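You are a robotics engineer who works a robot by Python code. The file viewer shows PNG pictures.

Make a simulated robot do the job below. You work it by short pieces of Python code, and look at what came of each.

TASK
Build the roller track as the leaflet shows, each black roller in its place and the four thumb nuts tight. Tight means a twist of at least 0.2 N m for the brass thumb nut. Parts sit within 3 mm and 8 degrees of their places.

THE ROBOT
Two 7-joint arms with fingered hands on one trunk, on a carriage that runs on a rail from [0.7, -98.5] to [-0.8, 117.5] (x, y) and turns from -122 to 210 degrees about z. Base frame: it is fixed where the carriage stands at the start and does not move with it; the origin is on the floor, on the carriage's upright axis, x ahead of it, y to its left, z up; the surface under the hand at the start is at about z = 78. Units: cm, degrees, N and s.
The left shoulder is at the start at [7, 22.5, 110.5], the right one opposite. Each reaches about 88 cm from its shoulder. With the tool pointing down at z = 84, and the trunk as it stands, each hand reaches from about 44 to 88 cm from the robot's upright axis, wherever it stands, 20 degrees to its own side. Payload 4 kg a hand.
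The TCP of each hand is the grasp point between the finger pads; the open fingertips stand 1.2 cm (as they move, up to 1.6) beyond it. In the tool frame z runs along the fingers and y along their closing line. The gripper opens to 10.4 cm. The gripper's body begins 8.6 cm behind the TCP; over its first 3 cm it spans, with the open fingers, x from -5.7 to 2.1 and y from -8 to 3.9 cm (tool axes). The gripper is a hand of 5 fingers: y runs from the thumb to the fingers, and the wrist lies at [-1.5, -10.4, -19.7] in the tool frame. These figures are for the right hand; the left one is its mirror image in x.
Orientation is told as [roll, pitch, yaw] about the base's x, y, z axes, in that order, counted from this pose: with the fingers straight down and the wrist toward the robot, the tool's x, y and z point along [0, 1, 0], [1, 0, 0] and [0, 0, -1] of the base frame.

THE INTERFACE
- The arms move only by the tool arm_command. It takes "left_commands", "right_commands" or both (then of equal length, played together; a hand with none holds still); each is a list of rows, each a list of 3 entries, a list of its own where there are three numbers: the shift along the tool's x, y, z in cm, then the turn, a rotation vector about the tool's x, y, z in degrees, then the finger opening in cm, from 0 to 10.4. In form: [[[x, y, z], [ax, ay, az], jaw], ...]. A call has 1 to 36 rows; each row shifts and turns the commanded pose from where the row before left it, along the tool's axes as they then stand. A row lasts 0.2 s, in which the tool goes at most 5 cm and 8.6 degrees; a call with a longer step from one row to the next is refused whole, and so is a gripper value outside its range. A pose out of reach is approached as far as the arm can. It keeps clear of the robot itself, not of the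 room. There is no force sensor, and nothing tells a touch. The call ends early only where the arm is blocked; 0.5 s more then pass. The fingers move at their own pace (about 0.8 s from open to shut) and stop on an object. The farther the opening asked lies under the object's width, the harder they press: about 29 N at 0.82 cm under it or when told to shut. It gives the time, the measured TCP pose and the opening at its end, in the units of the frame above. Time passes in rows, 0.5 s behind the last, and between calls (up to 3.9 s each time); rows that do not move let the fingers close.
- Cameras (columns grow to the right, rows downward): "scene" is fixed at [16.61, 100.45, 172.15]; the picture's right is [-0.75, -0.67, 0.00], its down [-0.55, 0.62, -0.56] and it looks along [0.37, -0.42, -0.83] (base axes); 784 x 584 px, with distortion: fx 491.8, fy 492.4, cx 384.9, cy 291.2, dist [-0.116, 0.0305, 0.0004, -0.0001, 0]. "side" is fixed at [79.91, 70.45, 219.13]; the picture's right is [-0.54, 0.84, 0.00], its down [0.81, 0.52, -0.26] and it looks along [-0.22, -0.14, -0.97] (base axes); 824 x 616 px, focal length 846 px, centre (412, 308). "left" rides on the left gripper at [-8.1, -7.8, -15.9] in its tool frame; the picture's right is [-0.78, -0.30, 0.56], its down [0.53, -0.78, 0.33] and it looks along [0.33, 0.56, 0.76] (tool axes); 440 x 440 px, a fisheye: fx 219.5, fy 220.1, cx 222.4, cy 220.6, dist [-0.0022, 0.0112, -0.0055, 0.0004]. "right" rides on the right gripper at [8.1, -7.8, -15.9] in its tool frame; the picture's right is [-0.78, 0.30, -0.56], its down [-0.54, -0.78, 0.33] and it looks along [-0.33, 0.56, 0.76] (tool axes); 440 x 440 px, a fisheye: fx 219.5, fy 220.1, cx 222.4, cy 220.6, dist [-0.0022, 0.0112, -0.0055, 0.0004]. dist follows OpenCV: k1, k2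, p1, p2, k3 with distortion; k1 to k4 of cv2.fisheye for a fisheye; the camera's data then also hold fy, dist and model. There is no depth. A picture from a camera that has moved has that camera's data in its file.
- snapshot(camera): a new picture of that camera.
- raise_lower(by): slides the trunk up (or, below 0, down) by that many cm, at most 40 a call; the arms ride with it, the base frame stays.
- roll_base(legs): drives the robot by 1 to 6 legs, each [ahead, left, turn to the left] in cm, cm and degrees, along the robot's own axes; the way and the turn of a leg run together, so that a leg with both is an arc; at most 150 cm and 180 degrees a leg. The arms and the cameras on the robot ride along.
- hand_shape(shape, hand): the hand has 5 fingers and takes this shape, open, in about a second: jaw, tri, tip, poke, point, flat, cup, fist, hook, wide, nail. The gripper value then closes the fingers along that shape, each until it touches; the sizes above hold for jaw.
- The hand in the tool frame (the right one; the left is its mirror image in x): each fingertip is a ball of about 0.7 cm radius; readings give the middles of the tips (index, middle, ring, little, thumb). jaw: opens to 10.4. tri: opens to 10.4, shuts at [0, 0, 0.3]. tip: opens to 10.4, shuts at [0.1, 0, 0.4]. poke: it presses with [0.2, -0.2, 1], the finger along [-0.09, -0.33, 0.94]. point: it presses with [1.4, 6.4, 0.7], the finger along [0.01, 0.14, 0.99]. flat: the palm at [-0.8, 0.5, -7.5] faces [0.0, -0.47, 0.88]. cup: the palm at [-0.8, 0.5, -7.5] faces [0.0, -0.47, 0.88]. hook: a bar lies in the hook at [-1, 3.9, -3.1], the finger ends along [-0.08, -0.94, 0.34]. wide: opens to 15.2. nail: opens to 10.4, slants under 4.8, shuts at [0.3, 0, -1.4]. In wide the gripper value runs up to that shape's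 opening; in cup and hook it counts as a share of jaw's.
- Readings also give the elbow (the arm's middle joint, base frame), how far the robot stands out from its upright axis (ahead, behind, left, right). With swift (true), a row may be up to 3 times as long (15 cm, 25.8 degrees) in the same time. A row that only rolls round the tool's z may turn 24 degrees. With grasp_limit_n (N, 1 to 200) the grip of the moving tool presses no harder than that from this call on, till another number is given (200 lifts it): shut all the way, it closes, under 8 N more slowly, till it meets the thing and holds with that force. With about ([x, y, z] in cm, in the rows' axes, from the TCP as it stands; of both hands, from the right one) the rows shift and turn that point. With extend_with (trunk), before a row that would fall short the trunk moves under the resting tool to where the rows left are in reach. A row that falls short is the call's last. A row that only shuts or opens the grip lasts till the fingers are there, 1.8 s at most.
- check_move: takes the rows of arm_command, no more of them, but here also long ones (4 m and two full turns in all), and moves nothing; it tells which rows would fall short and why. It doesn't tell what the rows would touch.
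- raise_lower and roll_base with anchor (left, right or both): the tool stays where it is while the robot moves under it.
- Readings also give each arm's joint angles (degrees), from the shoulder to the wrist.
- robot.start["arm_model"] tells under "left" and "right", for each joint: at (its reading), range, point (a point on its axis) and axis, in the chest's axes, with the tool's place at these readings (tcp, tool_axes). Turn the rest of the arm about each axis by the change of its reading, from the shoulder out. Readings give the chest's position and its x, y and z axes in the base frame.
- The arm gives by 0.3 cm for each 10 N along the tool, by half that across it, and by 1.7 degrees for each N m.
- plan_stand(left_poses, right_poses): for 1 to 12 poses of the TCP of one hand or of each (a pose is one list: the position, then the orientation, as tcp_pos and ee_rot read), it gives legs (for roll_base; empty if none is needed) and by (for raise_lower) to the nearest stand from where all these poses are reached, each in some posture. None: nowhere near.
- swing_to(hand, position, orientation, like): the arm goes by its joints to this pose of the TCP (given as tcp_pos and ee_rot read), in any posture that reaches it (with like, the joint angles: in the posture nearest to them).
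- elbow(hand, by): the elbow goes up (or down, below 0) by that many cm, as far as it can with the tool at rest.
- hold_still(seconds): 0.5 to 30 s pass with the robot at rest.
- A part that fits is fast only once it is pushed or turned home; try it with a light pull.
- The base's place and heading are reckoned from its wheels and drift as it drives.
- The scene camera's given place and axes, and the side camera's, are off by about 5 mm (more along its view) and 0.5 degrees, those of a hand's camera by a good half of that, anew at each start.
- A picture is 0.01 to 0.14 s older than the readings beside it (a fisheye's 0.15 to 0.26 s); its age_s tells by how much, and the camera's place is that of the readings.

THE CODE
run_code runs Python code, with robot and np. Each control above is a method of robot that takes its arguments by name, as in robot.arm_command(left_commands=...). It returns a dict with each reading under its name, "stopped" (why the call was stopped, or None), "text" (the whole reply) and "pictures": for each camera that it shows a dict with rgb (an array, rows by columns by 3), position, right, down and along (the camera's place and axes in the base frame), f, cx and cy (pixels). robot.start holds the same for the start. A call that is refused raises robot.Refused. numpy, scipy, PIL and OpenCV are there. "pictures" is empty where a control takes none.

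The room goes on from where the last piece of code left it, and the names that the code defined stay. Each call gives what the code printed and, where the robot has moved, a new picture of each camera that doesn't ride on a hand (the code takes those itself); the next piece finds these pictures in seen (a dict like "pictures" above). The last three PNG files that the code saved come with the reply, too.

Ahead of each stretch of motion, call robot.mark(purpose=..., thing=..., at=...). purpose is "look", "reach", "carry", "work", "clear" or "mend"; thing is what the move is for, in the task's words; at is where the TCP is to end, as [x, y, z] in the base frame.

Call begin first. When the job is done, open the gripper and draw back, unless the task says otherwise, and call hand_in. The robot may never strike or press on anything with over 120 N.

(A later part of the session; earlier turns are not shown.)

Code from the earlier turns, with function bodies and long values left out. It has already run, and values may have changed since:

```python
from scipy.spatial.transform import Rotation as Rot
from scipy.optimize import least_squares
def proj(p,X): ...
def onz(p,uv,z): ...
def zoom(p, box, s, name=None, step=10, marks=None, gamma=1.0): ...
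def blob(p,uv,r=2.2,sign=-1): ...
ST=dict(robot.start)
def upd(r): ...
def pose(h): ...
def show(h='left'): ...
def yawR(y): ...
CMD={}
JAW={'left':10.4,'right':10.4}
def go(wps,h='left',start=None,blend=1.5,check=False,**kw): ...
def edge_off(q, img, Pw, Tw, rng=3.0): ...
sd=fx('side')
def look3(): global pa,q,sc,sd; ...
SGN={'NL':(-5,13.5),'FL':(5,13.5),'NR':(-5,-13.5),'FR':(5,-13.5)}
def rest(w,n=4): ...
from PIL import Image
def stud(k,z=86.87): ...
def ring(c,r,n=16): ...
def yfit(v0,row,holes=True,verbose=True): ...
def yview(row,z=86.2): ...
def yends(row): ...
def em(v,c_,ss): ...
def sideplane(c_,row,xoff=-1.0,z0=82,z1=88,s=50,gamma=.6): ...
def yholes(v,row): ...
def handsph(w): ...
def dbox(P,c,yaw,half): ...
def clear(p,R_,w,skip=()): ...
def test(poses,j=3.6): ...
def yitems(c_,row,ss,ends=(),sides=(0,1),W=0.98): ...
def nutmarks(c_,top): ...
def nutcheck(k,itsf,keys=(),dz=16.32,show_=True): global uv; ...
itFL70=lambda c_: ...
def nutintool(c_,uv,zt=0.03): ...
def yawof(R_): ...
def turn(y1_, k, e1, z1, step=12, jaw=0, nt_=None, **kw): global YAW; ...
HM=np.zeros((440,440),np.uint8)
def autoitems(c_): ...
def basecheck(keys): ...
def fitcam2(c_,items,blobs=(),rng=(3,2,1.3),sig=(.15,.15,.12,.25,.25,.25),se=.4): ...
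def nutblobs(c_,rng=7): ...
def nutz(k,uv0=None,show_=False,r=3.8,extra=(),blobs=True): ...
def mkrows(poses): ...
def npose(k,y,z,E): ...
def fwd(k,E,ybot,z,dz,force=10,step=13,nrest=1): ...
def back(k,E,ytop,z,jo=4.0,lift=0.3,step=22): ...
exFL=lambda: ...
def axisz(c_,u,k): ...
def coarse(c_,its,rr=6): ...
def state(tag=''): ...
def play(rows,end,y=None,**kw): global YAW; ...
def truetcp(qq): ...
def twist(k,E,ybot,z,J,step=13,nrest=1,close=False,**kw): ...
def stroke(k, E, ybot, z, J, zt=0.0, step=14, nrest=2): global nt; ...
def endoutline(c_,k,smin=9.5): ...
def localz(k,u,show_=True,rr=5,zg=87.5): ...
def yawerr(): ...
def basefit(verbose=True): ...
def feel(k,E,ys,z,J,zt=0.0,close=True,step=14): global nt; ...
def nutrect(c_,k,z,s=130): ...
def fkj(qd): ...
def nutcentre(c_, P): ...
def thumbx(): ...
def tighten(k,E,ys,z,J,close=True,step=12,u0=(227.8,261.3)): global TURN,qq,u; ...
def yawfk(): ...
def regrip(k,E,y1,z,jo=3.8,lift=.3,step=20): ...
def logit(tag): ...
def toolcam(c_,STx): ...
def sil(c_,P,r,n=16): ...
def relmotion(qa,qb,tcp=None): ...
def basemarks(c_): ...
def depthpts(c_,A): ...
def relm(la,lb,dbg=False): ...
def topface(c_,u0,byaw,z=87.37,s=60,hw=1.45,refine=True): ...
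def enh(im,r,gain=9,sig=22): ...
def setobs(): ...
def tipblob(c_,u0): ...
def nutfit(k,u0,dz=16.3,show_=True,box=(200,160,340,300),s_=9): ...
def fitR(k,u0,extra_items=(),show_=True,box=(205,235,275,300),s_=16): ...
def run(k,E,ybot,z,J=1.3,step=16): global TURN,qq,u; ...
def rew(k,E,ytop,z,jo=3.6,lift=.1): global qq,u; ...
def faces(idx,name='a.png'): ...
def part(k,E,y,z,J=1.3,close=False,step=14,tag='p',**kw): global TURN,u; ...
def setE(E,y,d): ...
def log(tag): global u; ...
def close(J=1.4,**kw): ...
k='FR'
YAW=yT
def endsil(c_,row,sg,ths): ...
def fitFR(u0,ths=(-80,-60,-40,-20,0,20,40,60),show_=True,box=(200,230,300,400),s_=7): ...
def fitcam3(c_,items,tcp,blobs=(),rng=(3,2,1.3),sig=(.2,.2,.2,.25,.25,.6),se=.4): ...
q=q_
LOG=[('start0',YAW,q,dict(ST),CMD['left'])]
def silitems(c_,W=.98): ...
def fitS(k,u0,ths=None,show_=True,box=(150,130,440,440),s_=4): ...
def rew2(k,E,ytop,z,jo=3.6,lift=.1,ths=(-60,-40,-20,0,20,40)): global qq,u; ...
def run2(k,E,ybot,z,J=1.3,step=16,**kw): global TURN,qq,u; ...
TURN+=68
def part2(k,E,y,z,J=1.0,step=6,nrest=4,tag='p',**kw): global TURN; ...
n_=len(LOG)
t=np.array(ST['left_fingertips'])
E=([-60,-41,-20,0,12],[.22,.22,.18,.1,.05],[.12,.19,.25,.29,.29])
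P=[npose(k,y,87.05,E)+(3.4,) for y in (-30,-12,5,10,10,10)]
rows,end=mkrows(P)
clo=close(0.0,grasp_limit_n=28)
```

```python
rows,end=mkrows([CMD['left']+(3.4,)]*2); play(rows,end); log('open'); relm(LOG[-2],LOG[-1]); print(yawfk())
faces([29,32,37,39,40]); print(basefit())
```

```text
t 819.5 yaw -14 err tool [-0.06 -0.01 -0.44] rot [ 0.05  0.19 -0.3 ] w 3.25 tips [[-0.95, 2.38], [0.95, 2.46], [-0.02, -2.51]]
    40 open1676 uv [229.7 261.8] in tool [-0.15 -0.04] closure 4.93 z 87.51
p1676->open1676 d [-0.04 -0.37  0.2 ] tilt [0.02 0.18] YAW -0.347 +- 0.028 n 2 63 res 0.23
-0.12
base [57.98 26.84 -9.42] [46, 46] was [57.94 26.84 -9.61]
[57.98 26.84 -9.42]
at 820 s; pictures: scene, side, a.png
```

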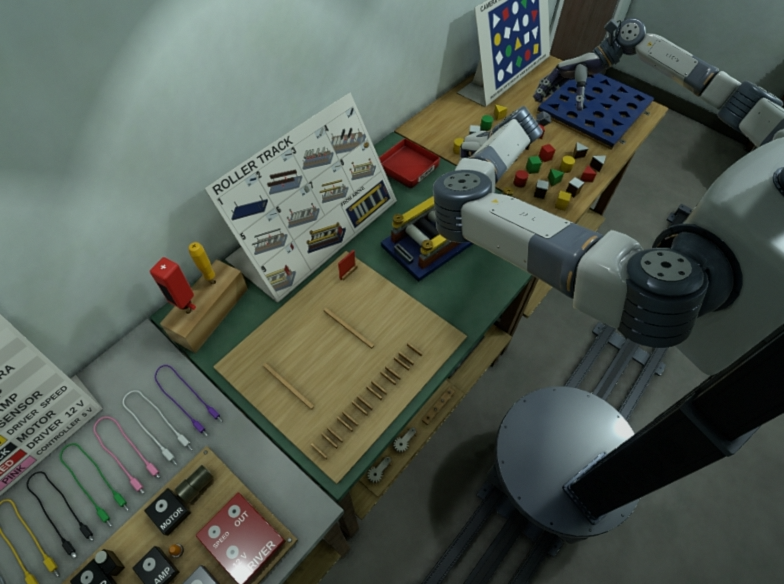

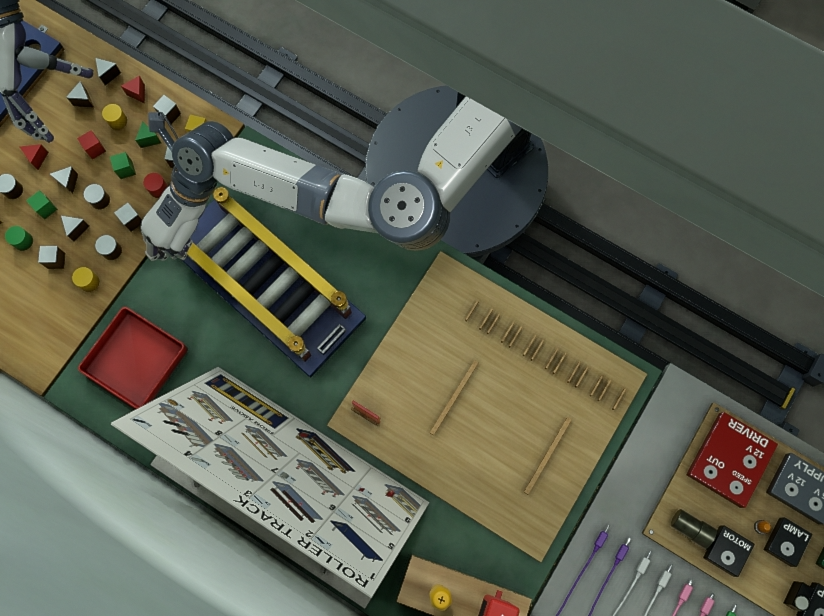

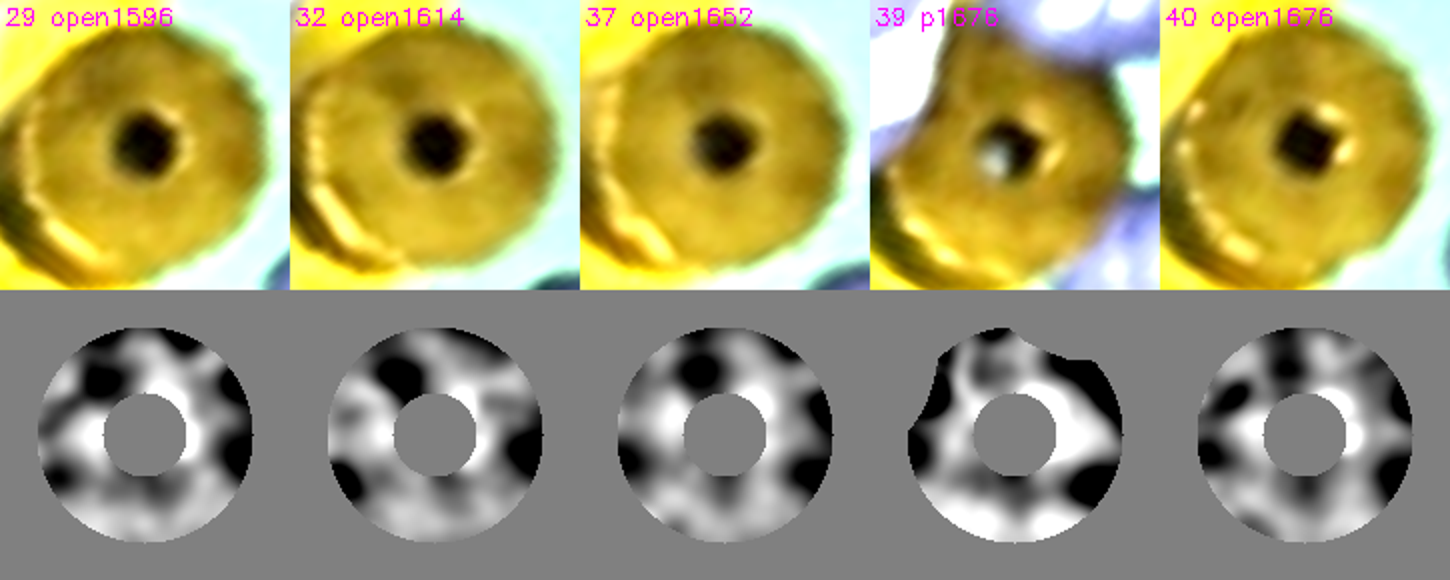

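```python
E=([-60,-41,-20,-14,0],[.16,.16,.13,.12,.08],[.04,.11,.16,.17,.2])
P=[npose(k,-14,87.05,E)+(3.4,)]; rows,end=mkrows(P); play(rows,end,-14)
clo=close(0.5,grasp_limit_n=29); print(ST['left_fingertips'])
def safe():
    t=np.array(ST['left_fingertips']); return abs(t[4,0])<.45 and t[4,1]<-1.2 and t[1,1]>.6 and t[0,1]>.6
if safe():
    part2(k,E,-32,87.06,J=0.5,step=6,nrest=3)
faces(list(range(40,len(LOG)))); zoom(q,(195,225,265,305),8,'b.png',step=20,gamma=.6)
```

```text
t 820.0 yaw -14 err tool [ 0.03 -0.04 -0.49] rot [ 0.05  0.19 -0.3 ] w 3.25 tips [[-0.95, 2.38], [0.95, 2.46], [-0.02, -2.51]]
t 821.1 yaw -14 err tool [ 0.12 -0.21 -0.34] rot [ 0.05  0.19 -0.3 ] w 1.67 tips [[-0.87, 1.59], [0.94, 1.4], [0.02, -1.51]]
    41 closed1676 uv [227.  260.3] in tool [0.05 0.22] closure 3.00 z 87.39
[[-0.87, 1.59, 0.54], [0.94, 1.4, 0.31], [2.57, -0.71, -6.01], [3.56, -0.88, -6.67], [0.02, -1.51, 0.27]]
t 822.7 yaw -32 err tool [ 0.13 -0.32 -0.23] rot [ 0.11  0.17 -0.3 ] w 1.5 tips [[-0.95, 1.64], [0.95, 1.28], [-0.45, -1.47]]
    42 p1694 uv [228.  259.6] in tool [-0.03  0.31] closure 2.93 z 87.29
    fk -0.14 [[-0.95, 1.64, 0.34], [0.95, 1.28, 0.15], [-0.45, -1.47, 0.22]]
at 823 s; pictures: scene, side, a.png, b.png
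```

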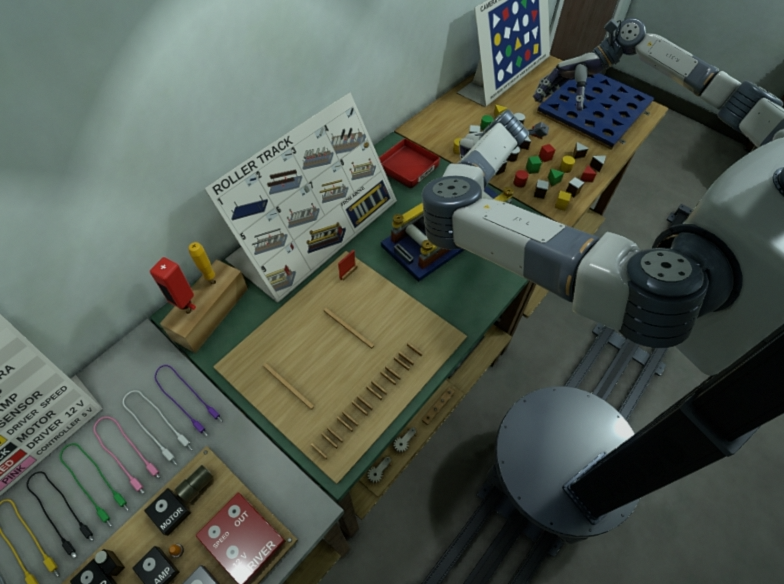

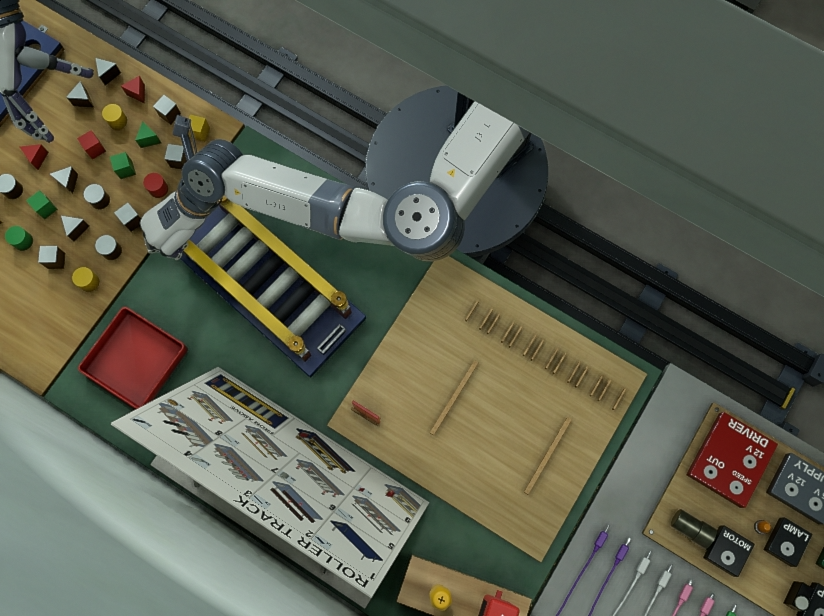

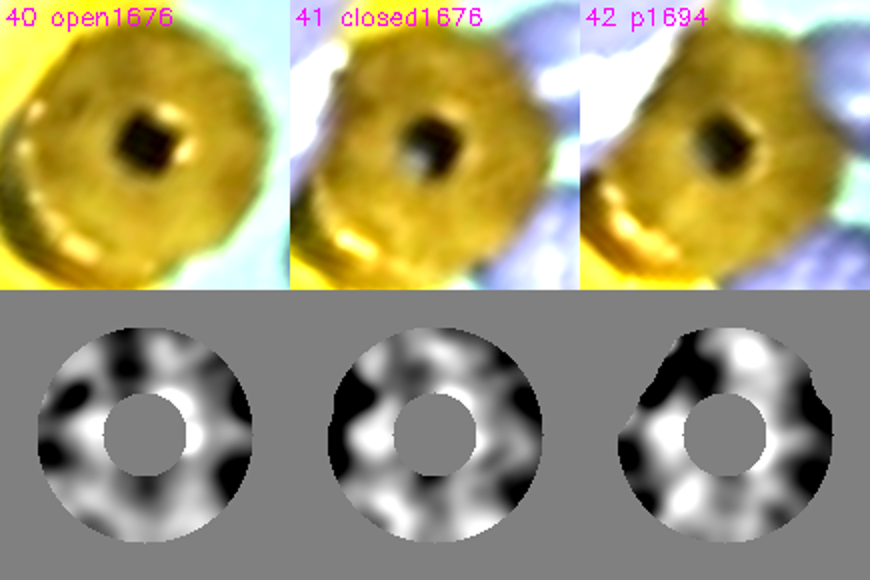

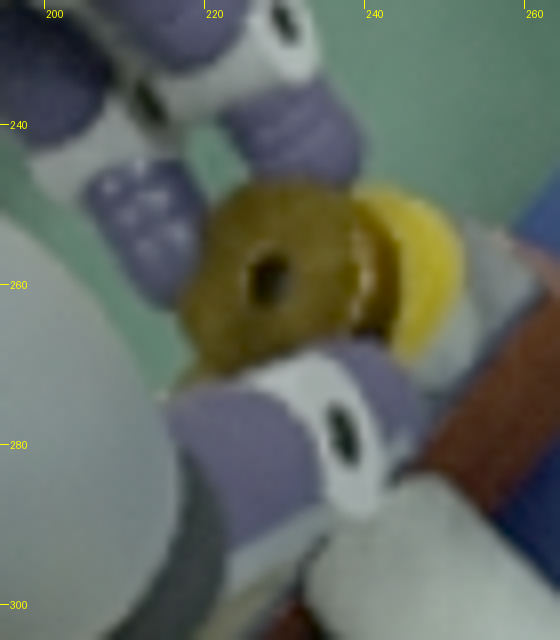

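```python
rows,end=mkrows([CMD['left']+(3.4,)]*2); play(rows,end); log('open'); v=relm(LOG[-2],LOG[-1]); print(yawfk(), (yawR(YAW).T@v[:3]).round(2))
faces([29,32,37,40,43]); print(robot.start['arm_model']['left'])
```

```text
t 824.2 yaw -32 err tool [ 0.07 -0.2  -0.43] rot [ 0.   0.  -0.4] w 3.52 tips [[-0.81, 2.43], [0.82, 2.29], [-0.02, -2.46]]
    43 open1694 uv [228.4 261.4] in tool [-0.04  0.05] closure 4.82 z 87.49
p1694->open1694 d [ 0.09 -0.09  0.05] tilt [-0.38  0.03] YAW -0.069 +- 0.028 n 0 63 res 0.18
-0.14 [-0.03  0.12 -0.05]
{'at': [2.28, 73.3, 44.74, 115.48, 81.2, -103.69, 13.66], 'range': [[-66.0, 170.0], [-23.0, 147.0], [-147.0, 147.0], [2.0, 144.0], [-164.0, 164.0], [-115.0, 115.0], [-172.0, 172.0]], 'point': [[7.0, 15.5, 0.0], [7.0, 22.5, 0.0], [7.11, 32.27, -2.93], [8.75, 55.47, -8.36], [15.62, 55.02, -0.52], [28.93, 50.03, 15.96], [32.24, 50.03, 11.57]], 'axis': [[0.0, -1.0, 0.0], [0.9992, 0.0, 0.0399], [-0.0115, -0.9578, 0.2871], [0.7305, -0.2041, -0.6517], [-0.6115, 0.2294, -0.7573], [-0.1888, -0.9717, -0.1419], [-0.6019, 0.0003, 0.7986]], 'slides': [False, False, False, False, False, False, False], 'tcp': [39.38, 48.53, -3.76], 'tool_axes': [[0.0002, 1.0, -0.0002], [1.0, -0.0002, 0.0001], [0.0001, -0.0002, -1.0]]}
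at 824 s; pictures: scene, side, a.png
```

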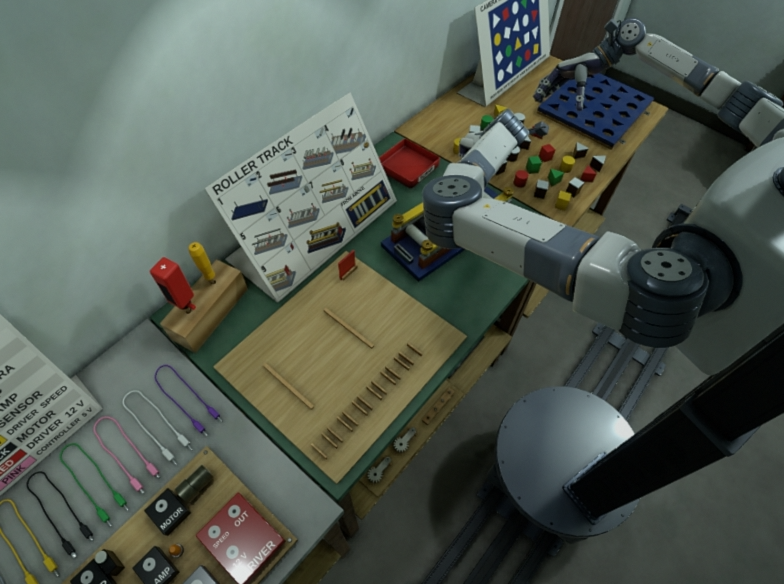

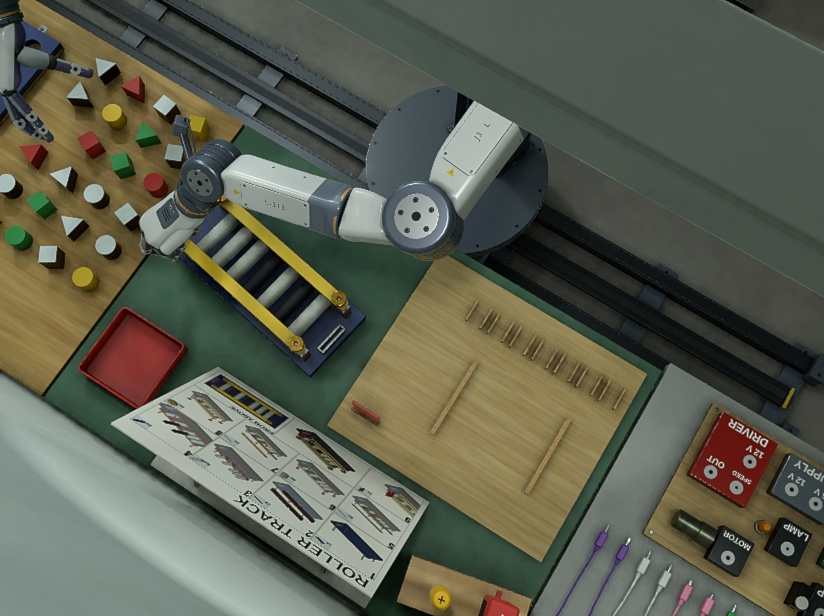

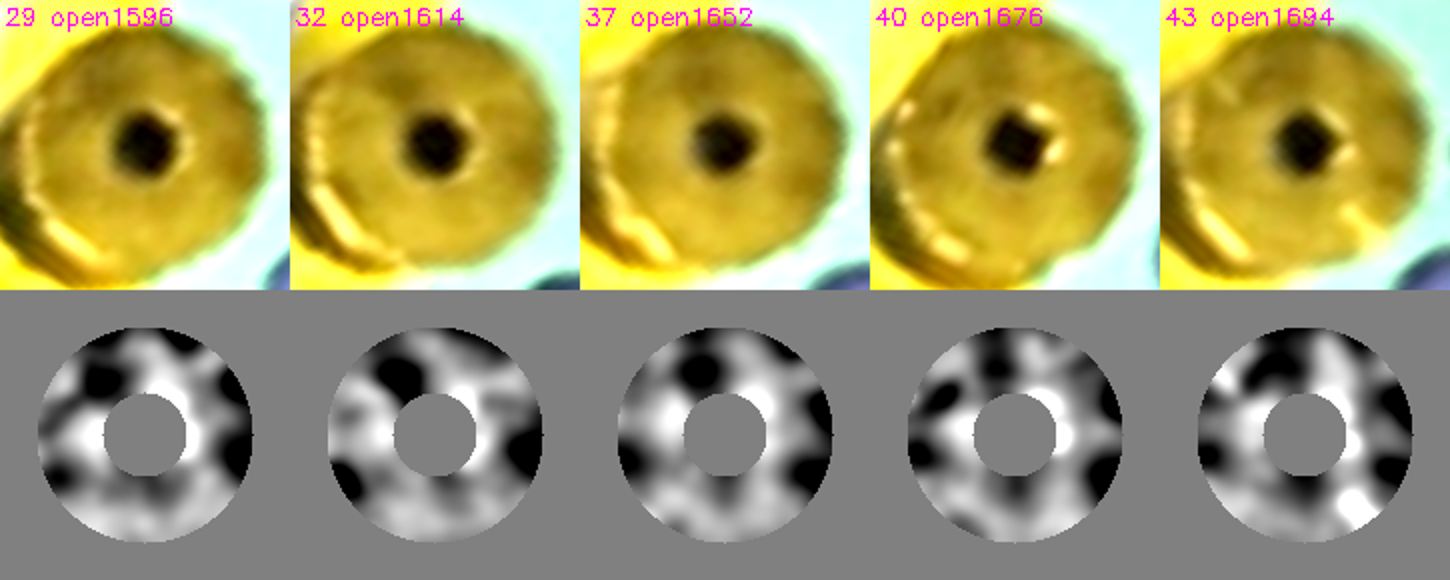

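```python
BASE=np.array([57.97,26.87,-9.45]); setobs()
def tR(y,th): return yawR(y)@Rot.from_euler('y',-th,degrees=True).as_matrix()
PC=np.array([-.1,0,.36])
def tpose(k,y,th,z=87.03,e=(0,0,0)):
    R_=tR(y,th); return stud(k,z)+np.array(e)-R_@PC,R_
print(tR(-10,45).round(2))
p0=CMD['left'][0]
for k_ in ('FR','NR','NL','FL'):
    for th in (45,):
        Ps=[(p0+[0,0,5],yawR(-32)),tpose('FR',0,th,93),tpose(k_,15,th,92)]+[tpose(k_,y,th) for y in (15,0,-15,-30,-45)]
        print(k_,th,[clear(*tpose(k_,y,th),3.4,skip=(k_,)) for y in (15,-15,-45)]); test(Ps)
```

```text
[[ 0.12  0.98 -0.12]
 [ 0.7  -0.17 -0.7 ]
 [-0.71  0.   -0.71]]
FR 45 [[('F', 0.18), ('N', 3.49)], [('F', 0.71), ('N', 4.51)], [('F', 0.51), ('base', 5.59)]]
every row is in reach

NR 45 [[('N', 0.18), ('FR', 4.92)], [('N', 0.71), ('FR', 3.06)], [('N', 0.51), ('FR', 2.36)]]
every row is in reach

NL 45 [[('N', 0.18), ('FL', 4.92)], [('N', 0.71), ('FL', 3.06)], [('N', 0.51), ('FL', 2.36)]]
every row is in reach

FL 45 [[('F', 0.18), ('NL', 3.53)], [('F', 0.71), ('NL', 4.97)], [('F', 0.51), ('stop', 4.64)]]
every row is in reach
at 824 s; pictures: scene, side
```

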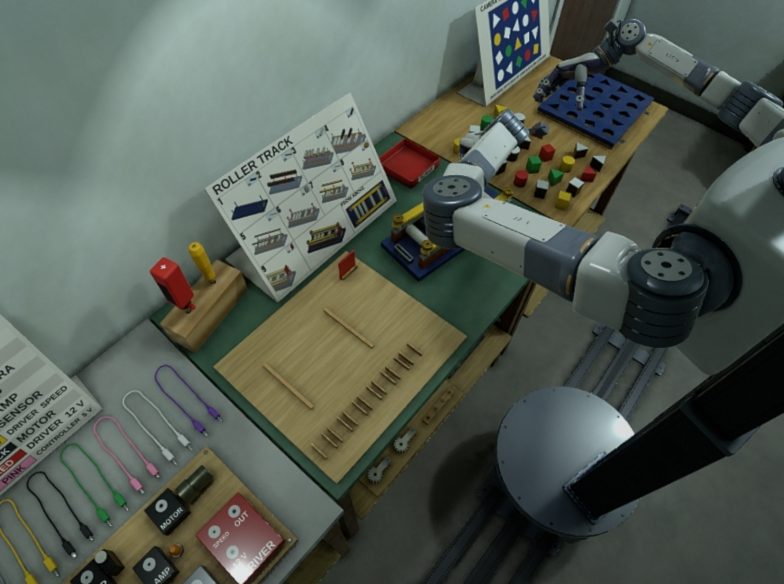

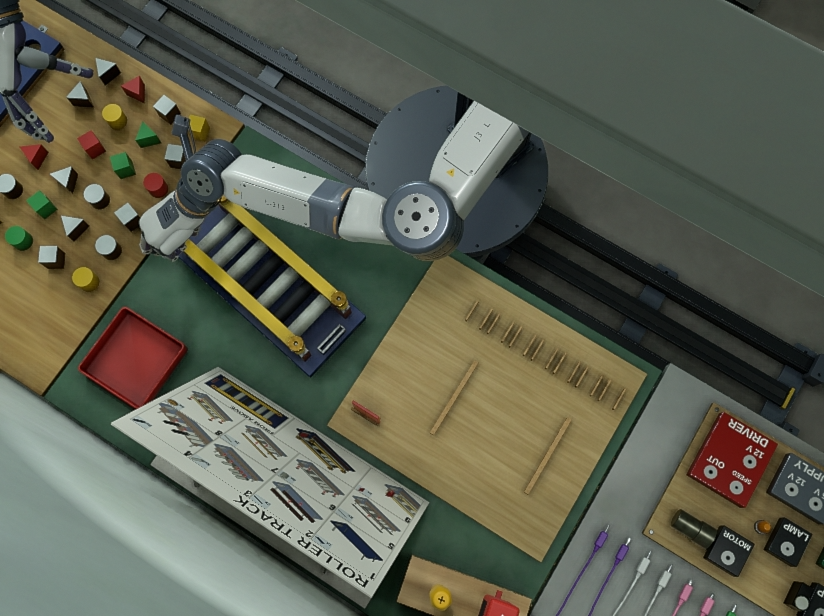

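```python
TH=45; p0=CMD['left'][0]
ph,Rh=tpose('FR',5,TH,92.5)
robot.mark(purpose='reach',thing='brass thumb nut',at=tpose('FR',5,TH)[0].tolist())
W=[(p0+[0,0,2.2],-32,3.4,1.0),(ph,Rh,3.4,1.0)]
go(W,start=CMD['left'])
r=upd(robot.hand_shape(shape='tip',hand='left')); show('left'); JAW['left']=10.4
look3(); Image.fromarray(q['rgb']).resize((880,880)).save('a.png')
```

```text
rows 12 err [0.04 0.11 0.5 ] [ 0.3   0.03 -0.4 ]
t 827.1 stopped None pos [60.7, 13.17, 93.18] rot [-44.7, 0.0, 4.6] w 3.52 q [55.3, 24.8, -72.1, 94.6, 17.8, -53.8, 111.8] elbow [40.89, 58.28, 105.17] chest [-0.22, 33.08, 122.6]
  tips [[-0.81, 2.43, 0.37], [0.82, 2.29, 0.4], [2.52, -0.75, -5.61], [3.6, -0.88, -6.17], [-0.02, -2.46, 0.33]]
t 828.0 stopped None pos [60.68, 13.15, 93.18] rot [-44.7, 0.0, 4.5] w 10.22 q [55.3, 24.8, -72.2, 94.6, 17.9, -53.8, 111.7] elbow [41.4, 58.13, 104.9] chest [-0.23, 33.08, 122.6]
  tips [[-0.08, 5.68, 0.29], [0.89, -0.41, -4.35], [2.52, -0.75, -5.61], [3.6, -0.88, -6.17], [-0.04, -5.88, 0.23]]
at 828 s; pictures: scene, side, a.png
```

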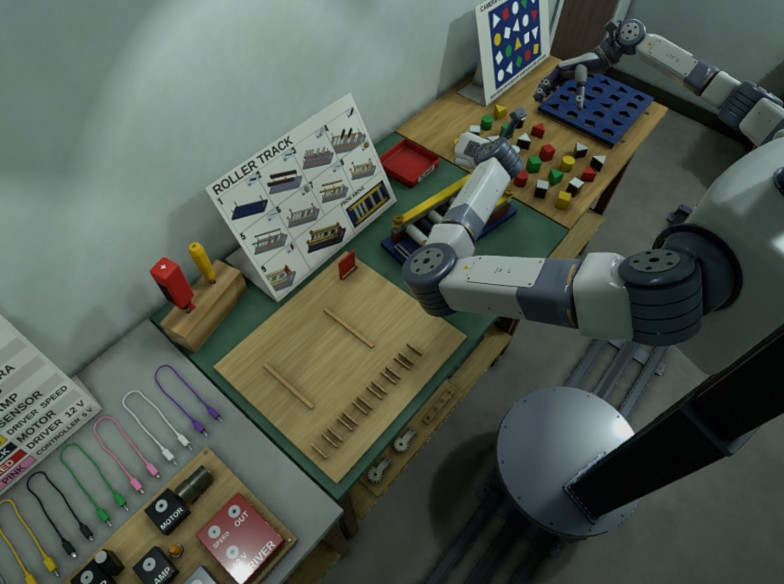

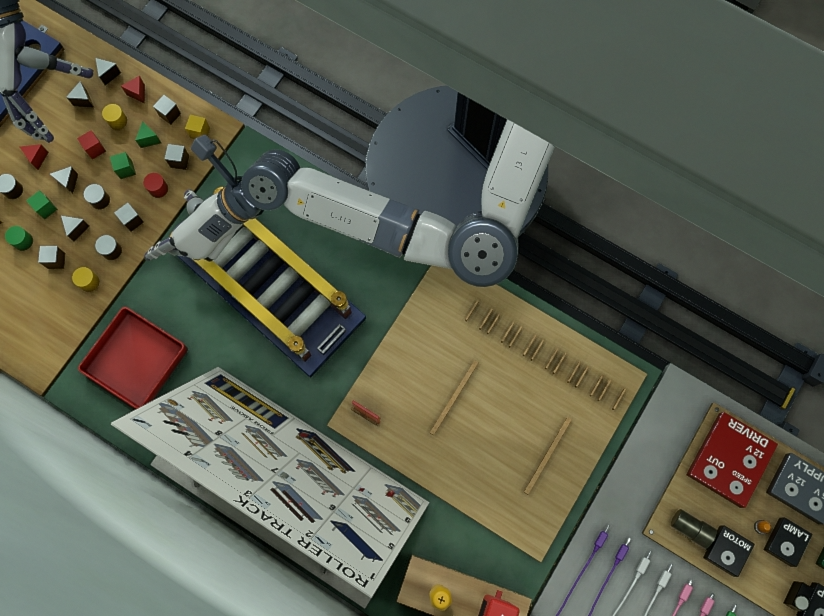

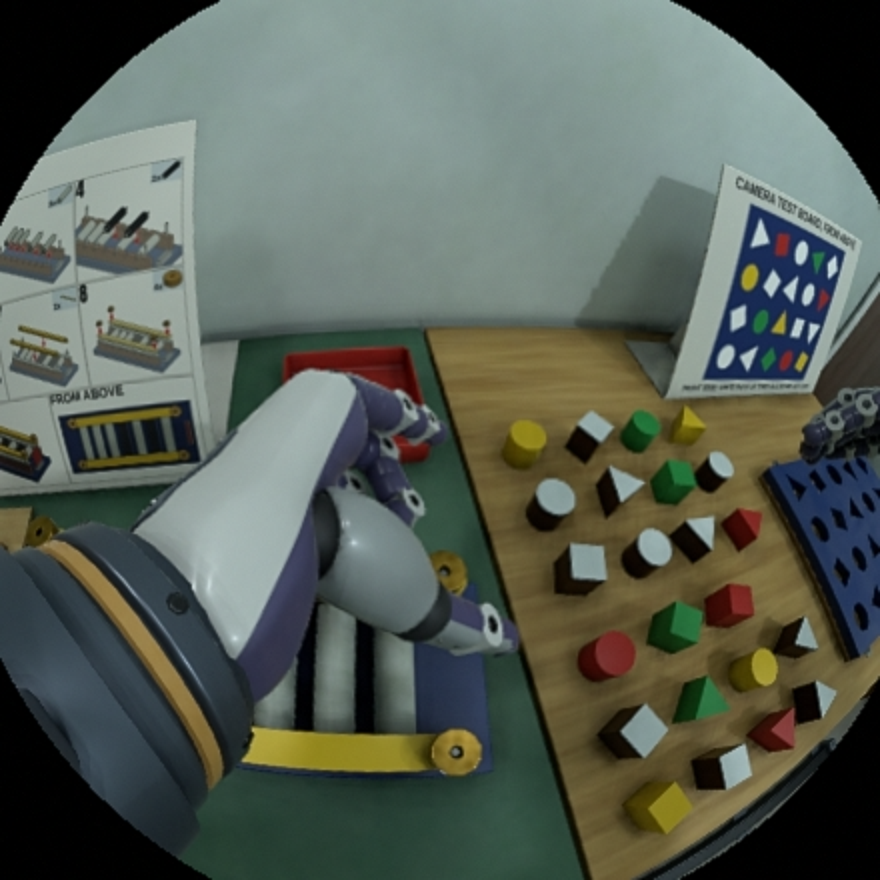

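```python
PC=np.array([-.06,0,.33]); LOG=[]; YAW=5
eT=np.array([.02,.05,-.47])
p1,R1=tpose('FR',5,TH,88.3,eT)
W=[(p1+[0,0,1.8],R1,3.6,.8),(p1,R1,3.6,.8)]; W+=rest(W[-1],9)
go(W,start=CMD['left'])
look3()
def fitT(k,show_=True,box=(185,225,285,315),s_=10,u0=None):
    its=silitems(q)
    for k_ in SGN:
        Pw,Tn=nutcentre(q,stud(k_,87.38)); uu=proj(q,Pw); ui=np.round(uu).astype(int); ok=(ui>=0).all(1)&(ui<440).all(1); ok[ok]&=HM[ui[ok,1],ui[ok,0]]==0
        if k_!=k and ok.sum()>4 and np.linalg.norm(stud(k_)-q['position'])<30: its.append((Pw[ok],Tn[ok]))
    im=q['rgb'].astype(np.float32); Y=np.clip((im[...,0]+im[...,1])/2-im[...,2],0,255); cy=dict(q); cy['rgb']=np.dstack([Y]*3).astype(np.uint8)
    q2=dict(fitcam2(cy,its,[],rng=(4,2.5,1.5),sig=(.2,.2,.15,.25,.25,.4))); q2['rgb']=q['rgb']
    u=blob(q,proj(q2,stud(k,87.38)) if u0 is None else u0,3.8); u=blob(q,u,3.8)
    R_=pose('left')[1]; pc=truetcp(q2)+R_@PC; nut=onz(q2,u,87.38); d=nut-pc; dh=yawR(YAW).T@d
    print('uv',u.round(1),'nut',(nut-stud(k,0))[:2].round(2),'pinch z %.2f'%pc[2],'(reading %.2f)'%(pose('left')[0]+R_@PC)[2],'nut-pinch xh,y',dh[:2].round(2),'base',d[:2].round(2))
    if show_: zoom(q,box,s_,'a.png',step=20,gamma=.7,marks=np.vstack([proj(q2,a) for a,b in its]+[proj(q2,ring(nut,1.2,12))]))
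    return q2,u,d
qq,u,d=fitT('FR',box=(150,200,300,420),s_=6)
```

```text
rows 11 err [-0.15  0.16  0.55] [ 0.3   0.02 -0.5 ]
t 830.3 stopped None pos [60.53, 13.22, 88.57] rot [-44.7, 0.0, 4.5] w 3.56 q [51.3, 23.7, -73.3, 90.0, 12.9, -48.7, 113.4] elbow [40.04, 57.89, 102.97] chest [-0.24, 33.05, 122.61]
  tips [[-0.04, 2.49, 0.35], [0.81, -0.34, -4.68], [2.48, -0.72, -5.51], [3.6, -0.88, -6.17], [0.0, -2.6, 0.31]]
cam [ 0.22 -0.    0.09  0.25 -0.05  0.18] [(4, 0.14), (4, 0.08), (4, 0.55), (13, 0.12)] []
uv [230.4 266.2] nut [0.07 0.  ] pinch z 88.29 (reading 88.38) nut-pinch xh,y [-0.19  0.01] base [ 0.03 -0.19]
at 830 s; pictures: scene, side, a.png
```

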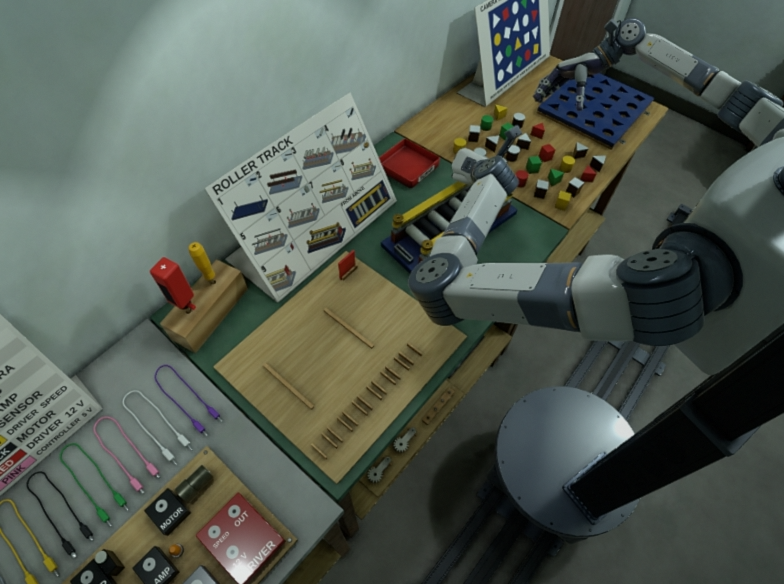

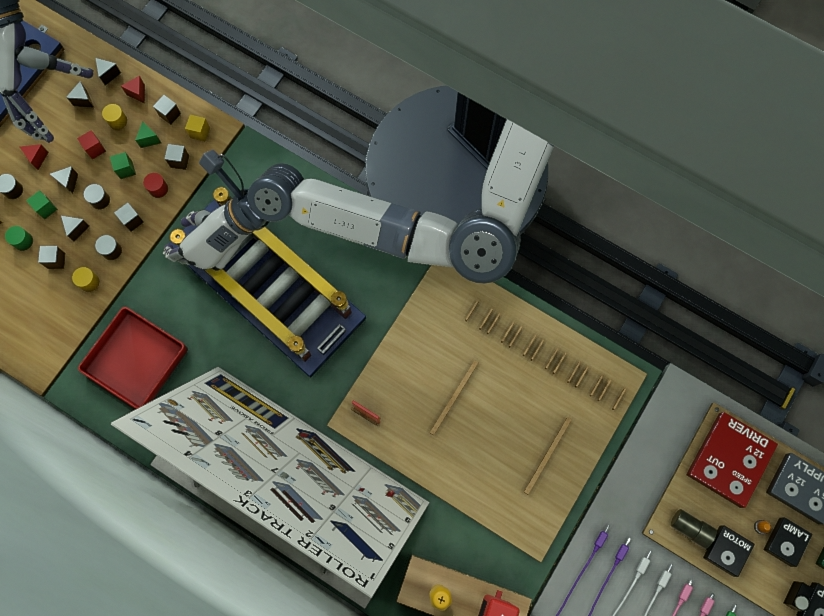

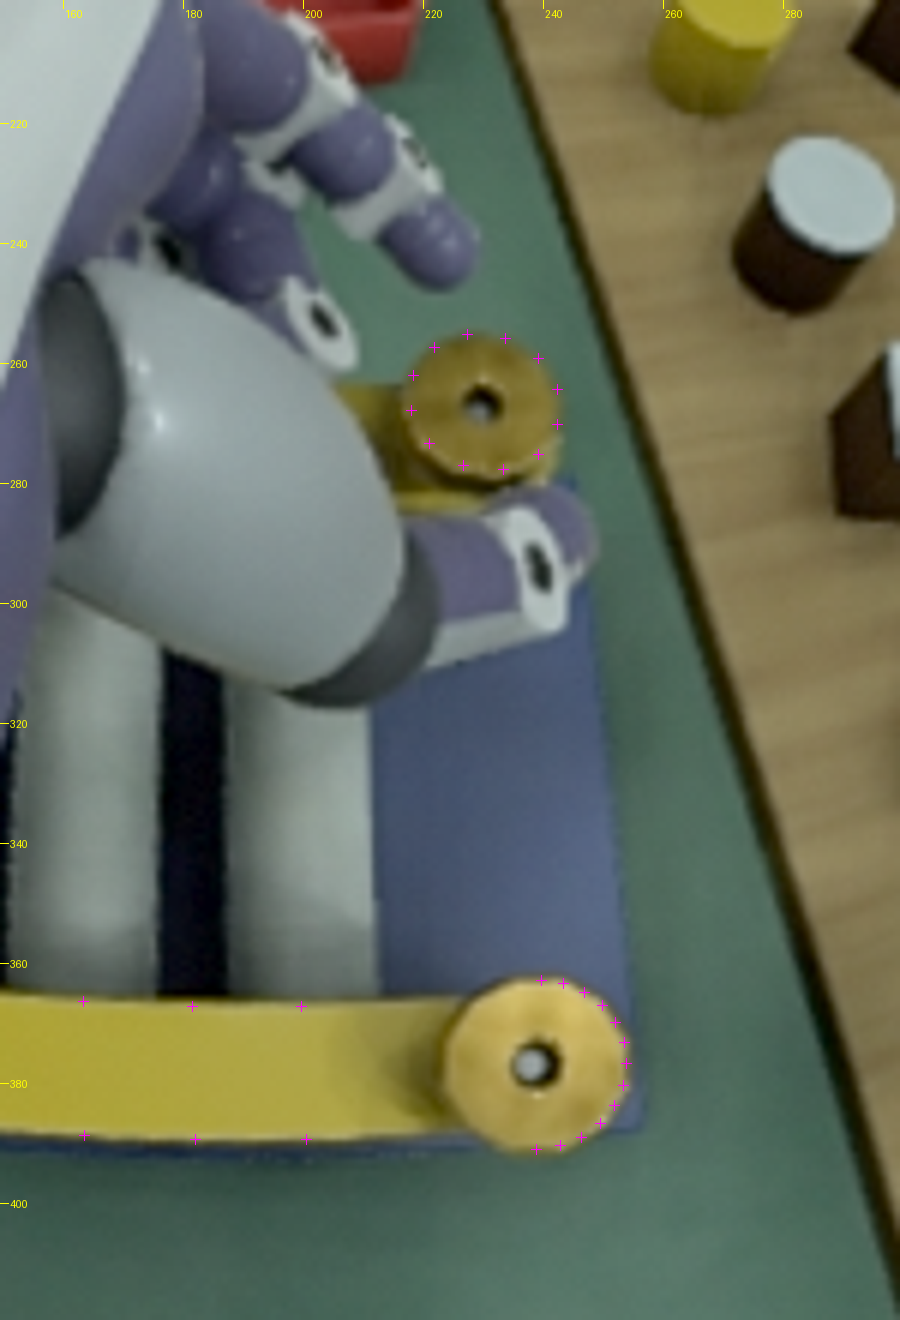

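```python
def nutoutline(c_,P0,angs=None):
    im=c_['rgb'].astype(np.float32); Y=np.clip((im[...,0]+im[...,1])/2-im[...,2],0,255); Y=np.dstack([Y]*3); P=np.array(P0,float)
    ang=np.radians(np.arange(0,360,10)); nn=np.c_[np.cos(ang),np.sin(ang),0*ang]; dc=(c_['position']-P)[:2]; dc/=np.linalg.norm(dc); nn=nn[nn[:,:2]@dc<.35]; Tn=np.cross([0,0,1],nn); r=1.22
    for rg in (2.5,1.5):
        u_,n,ok=edge_off(c_,Y,P+r*nn,Tn,rg)
        s=least_squares(lambda v:np.r_[((proj(c_,P+[v[0],v[1],0]+(r+v[2])*nn[ok])-u_[ok])*n[ok]).sum(1)/.3,(r+v[2]-1.22)/.02],np.zeros(3),loss='cauchy').x; P=P+[s[0],s[1],0]; r+=s[2]
    return P,r,ok.sum()
def tlog(tag,k,show_=False,**kw):
    global qq,u,dT
    look3(); LOG.append((tag,YAW,q,dict(ST),CMD['left'])); qq,u,d=fitT(k,show_=False)
    nut,r,n=nutoutline(qq,onz(qq,u,87.38)); R_=pose('left')[1]; pc=truetcp(qq)+R_@PC; dT=nut-pc; u=proj(qq,nut); LOG[-1]=LOG[-1]+(u,sd,qq,nut)
    t=np.array(ST['left_fingertips'])
    print('  ',len(LOG)-1,tag,'outline uv',u.round(1),'r %.2f n %d'%(r,n),'nut-pinch xh,y',(yawR(YAW).T@dT)[:2].round(2),'base',dT[:2].round(2),'index',t[0].tolist(),'thumb',t[4].tolist(),'fk',yawfk())
    if show_: zoom(q,(190,225,270,310),10,'a.png',step=20,gamma=.7,marks=proj(qq,ring(nut,r,12)))
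nut,r,n=nutoutline(qq,onz(qq,u,87.38)); d=nut-(truetcp(qq)+pose('left')[1]@PC); print(nut-stud('FR'),r,n,d)
eT=eT+[d[0],d[1],0]
p1,R1=tpose('FR',5,TH,87.05,eT)
P=[(p1+[0,0,.55],R1,3.6)]+[(p1,R1,3.6)]*4; rows,end=mkrows(P); play(rows,end,5)
tlog('open','FR',True)
```

```text
[0.01 0.05 0.51] 1.2174229926120903 21 [-0.03 -0.15 -0.91]
t 831.4 yaw 5 err tool [-0.37 -0.28 -0.38] rot [ 0.3   0.02 -0.5 ] w 3.55 tips [[-0.04, 2.49], [0.81, -0.34], [0.0, -2.6]]
cam [ 0.14  0.06  0.01  0.2  -0.06  0.09] [(5, 0.08), (4, 0.13), (2, 0.59), (14, 0.19)] []
uv [230.6 260.2] nut [0.12 0.02] pinch z 87.14 (reading 87.11) nut-pinch xh,y [-0.    0.16] base [0.16 0.01]
   0 open outline uv [230.3 260.8] r 1.23 n 21 nut-pinch xh,y [0.04 0.11] base [0.1  0.05] index [-0.04, 2.49, 0.35] thumb [0.0, -2.6, 0.31] fk -0.29
at 831 s; pictures: scene, side, a.png
```

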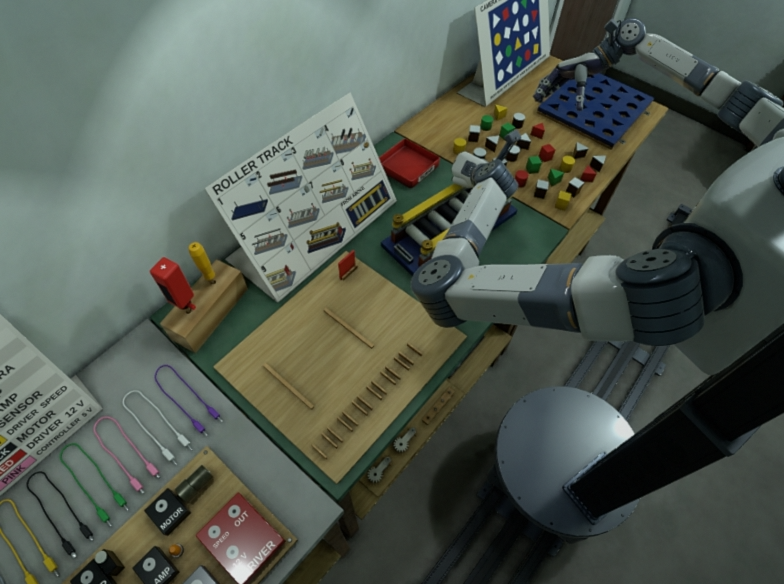

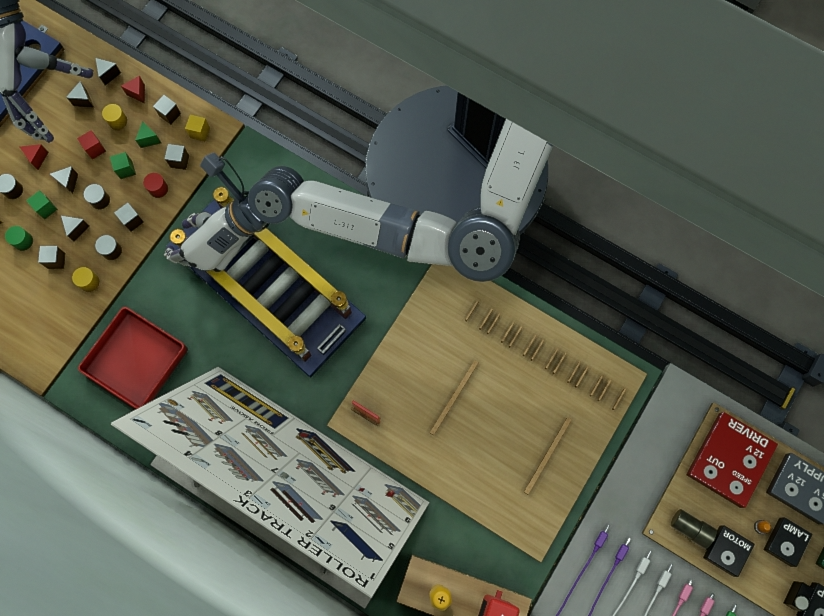

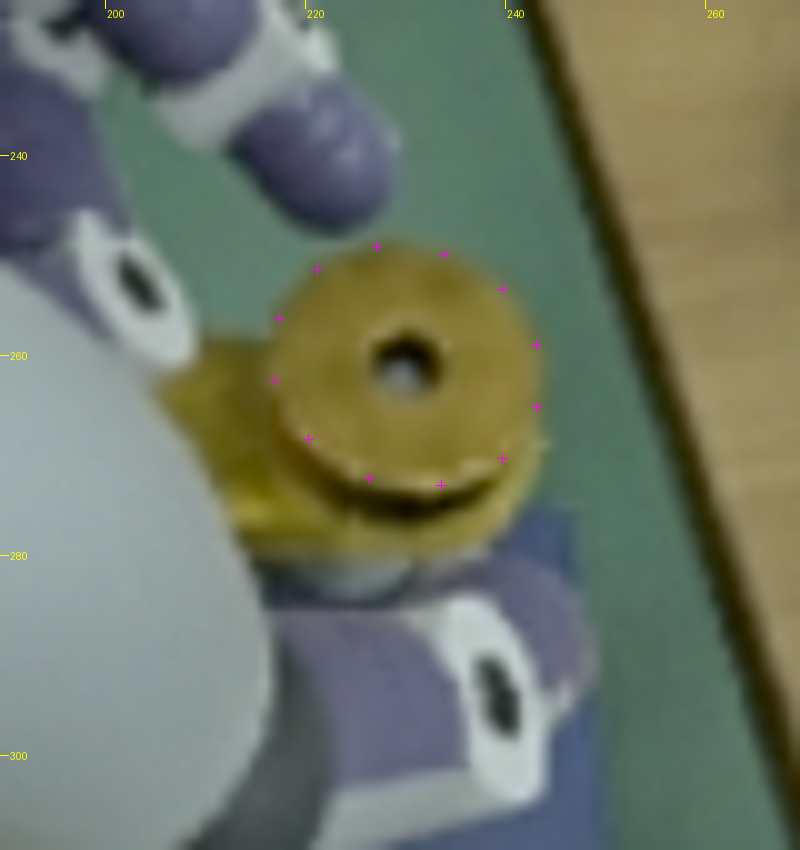

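```python
robot.mark(purpose='work',thing='brass thumb nut',at=CMD['left'][0].tolist())
eT=eT+[.05,.03,-.05]
p1,R1=tpose('FR',5,TH,87.05,eT)
rows,end=mkrows([(p1,R1,3.6),(p1,R1,1.0),(p1,R1,1.0),(p1,R1,1.0)]); play(rows,end,5,grasp_limit_n=24)
tlog('closed','FR',True); v=relm(LOG[0],LOG[1])
```

```text
t 833.7 yaw 5 err tool [-0.26  0.05 -0.33] rot [ 0.29  0.13 -0.2 ] w 1.71 tips [[-0.23, 1.48], [0.71, -0.3], [-0.06, -1.79]]
cam [ 0.04 -0.03 -0.03  0.25 -0.01  0.25] [(5, 0.08), (4, 0.02), (5, 0.68), (13, 0.21)] []
uv [231.6 260.7] nut [0.09 0.02] pinch z 86.96 (reading 86.95) nut-pinch xh,y [ 0.02 -0.02] base [-0.02  0.01]
   1 closed outline uv [231.1 261.5] r 1.23 n 20 nut-pinch xh,y [ 0.09 -0.09] base [-0.1   0.08] index [-0.23, 1.48, 0.36] thumb [-0.06, -1.79, 0.31] fk -0.02
open->closed d [ 0.09 -0.03 -0.18] tilt [ 0.03 -0.02] YAW 0.255 +- 0.041 n 0 38 res 0.06
at 834 s; pictures: scene, side, a.png
```

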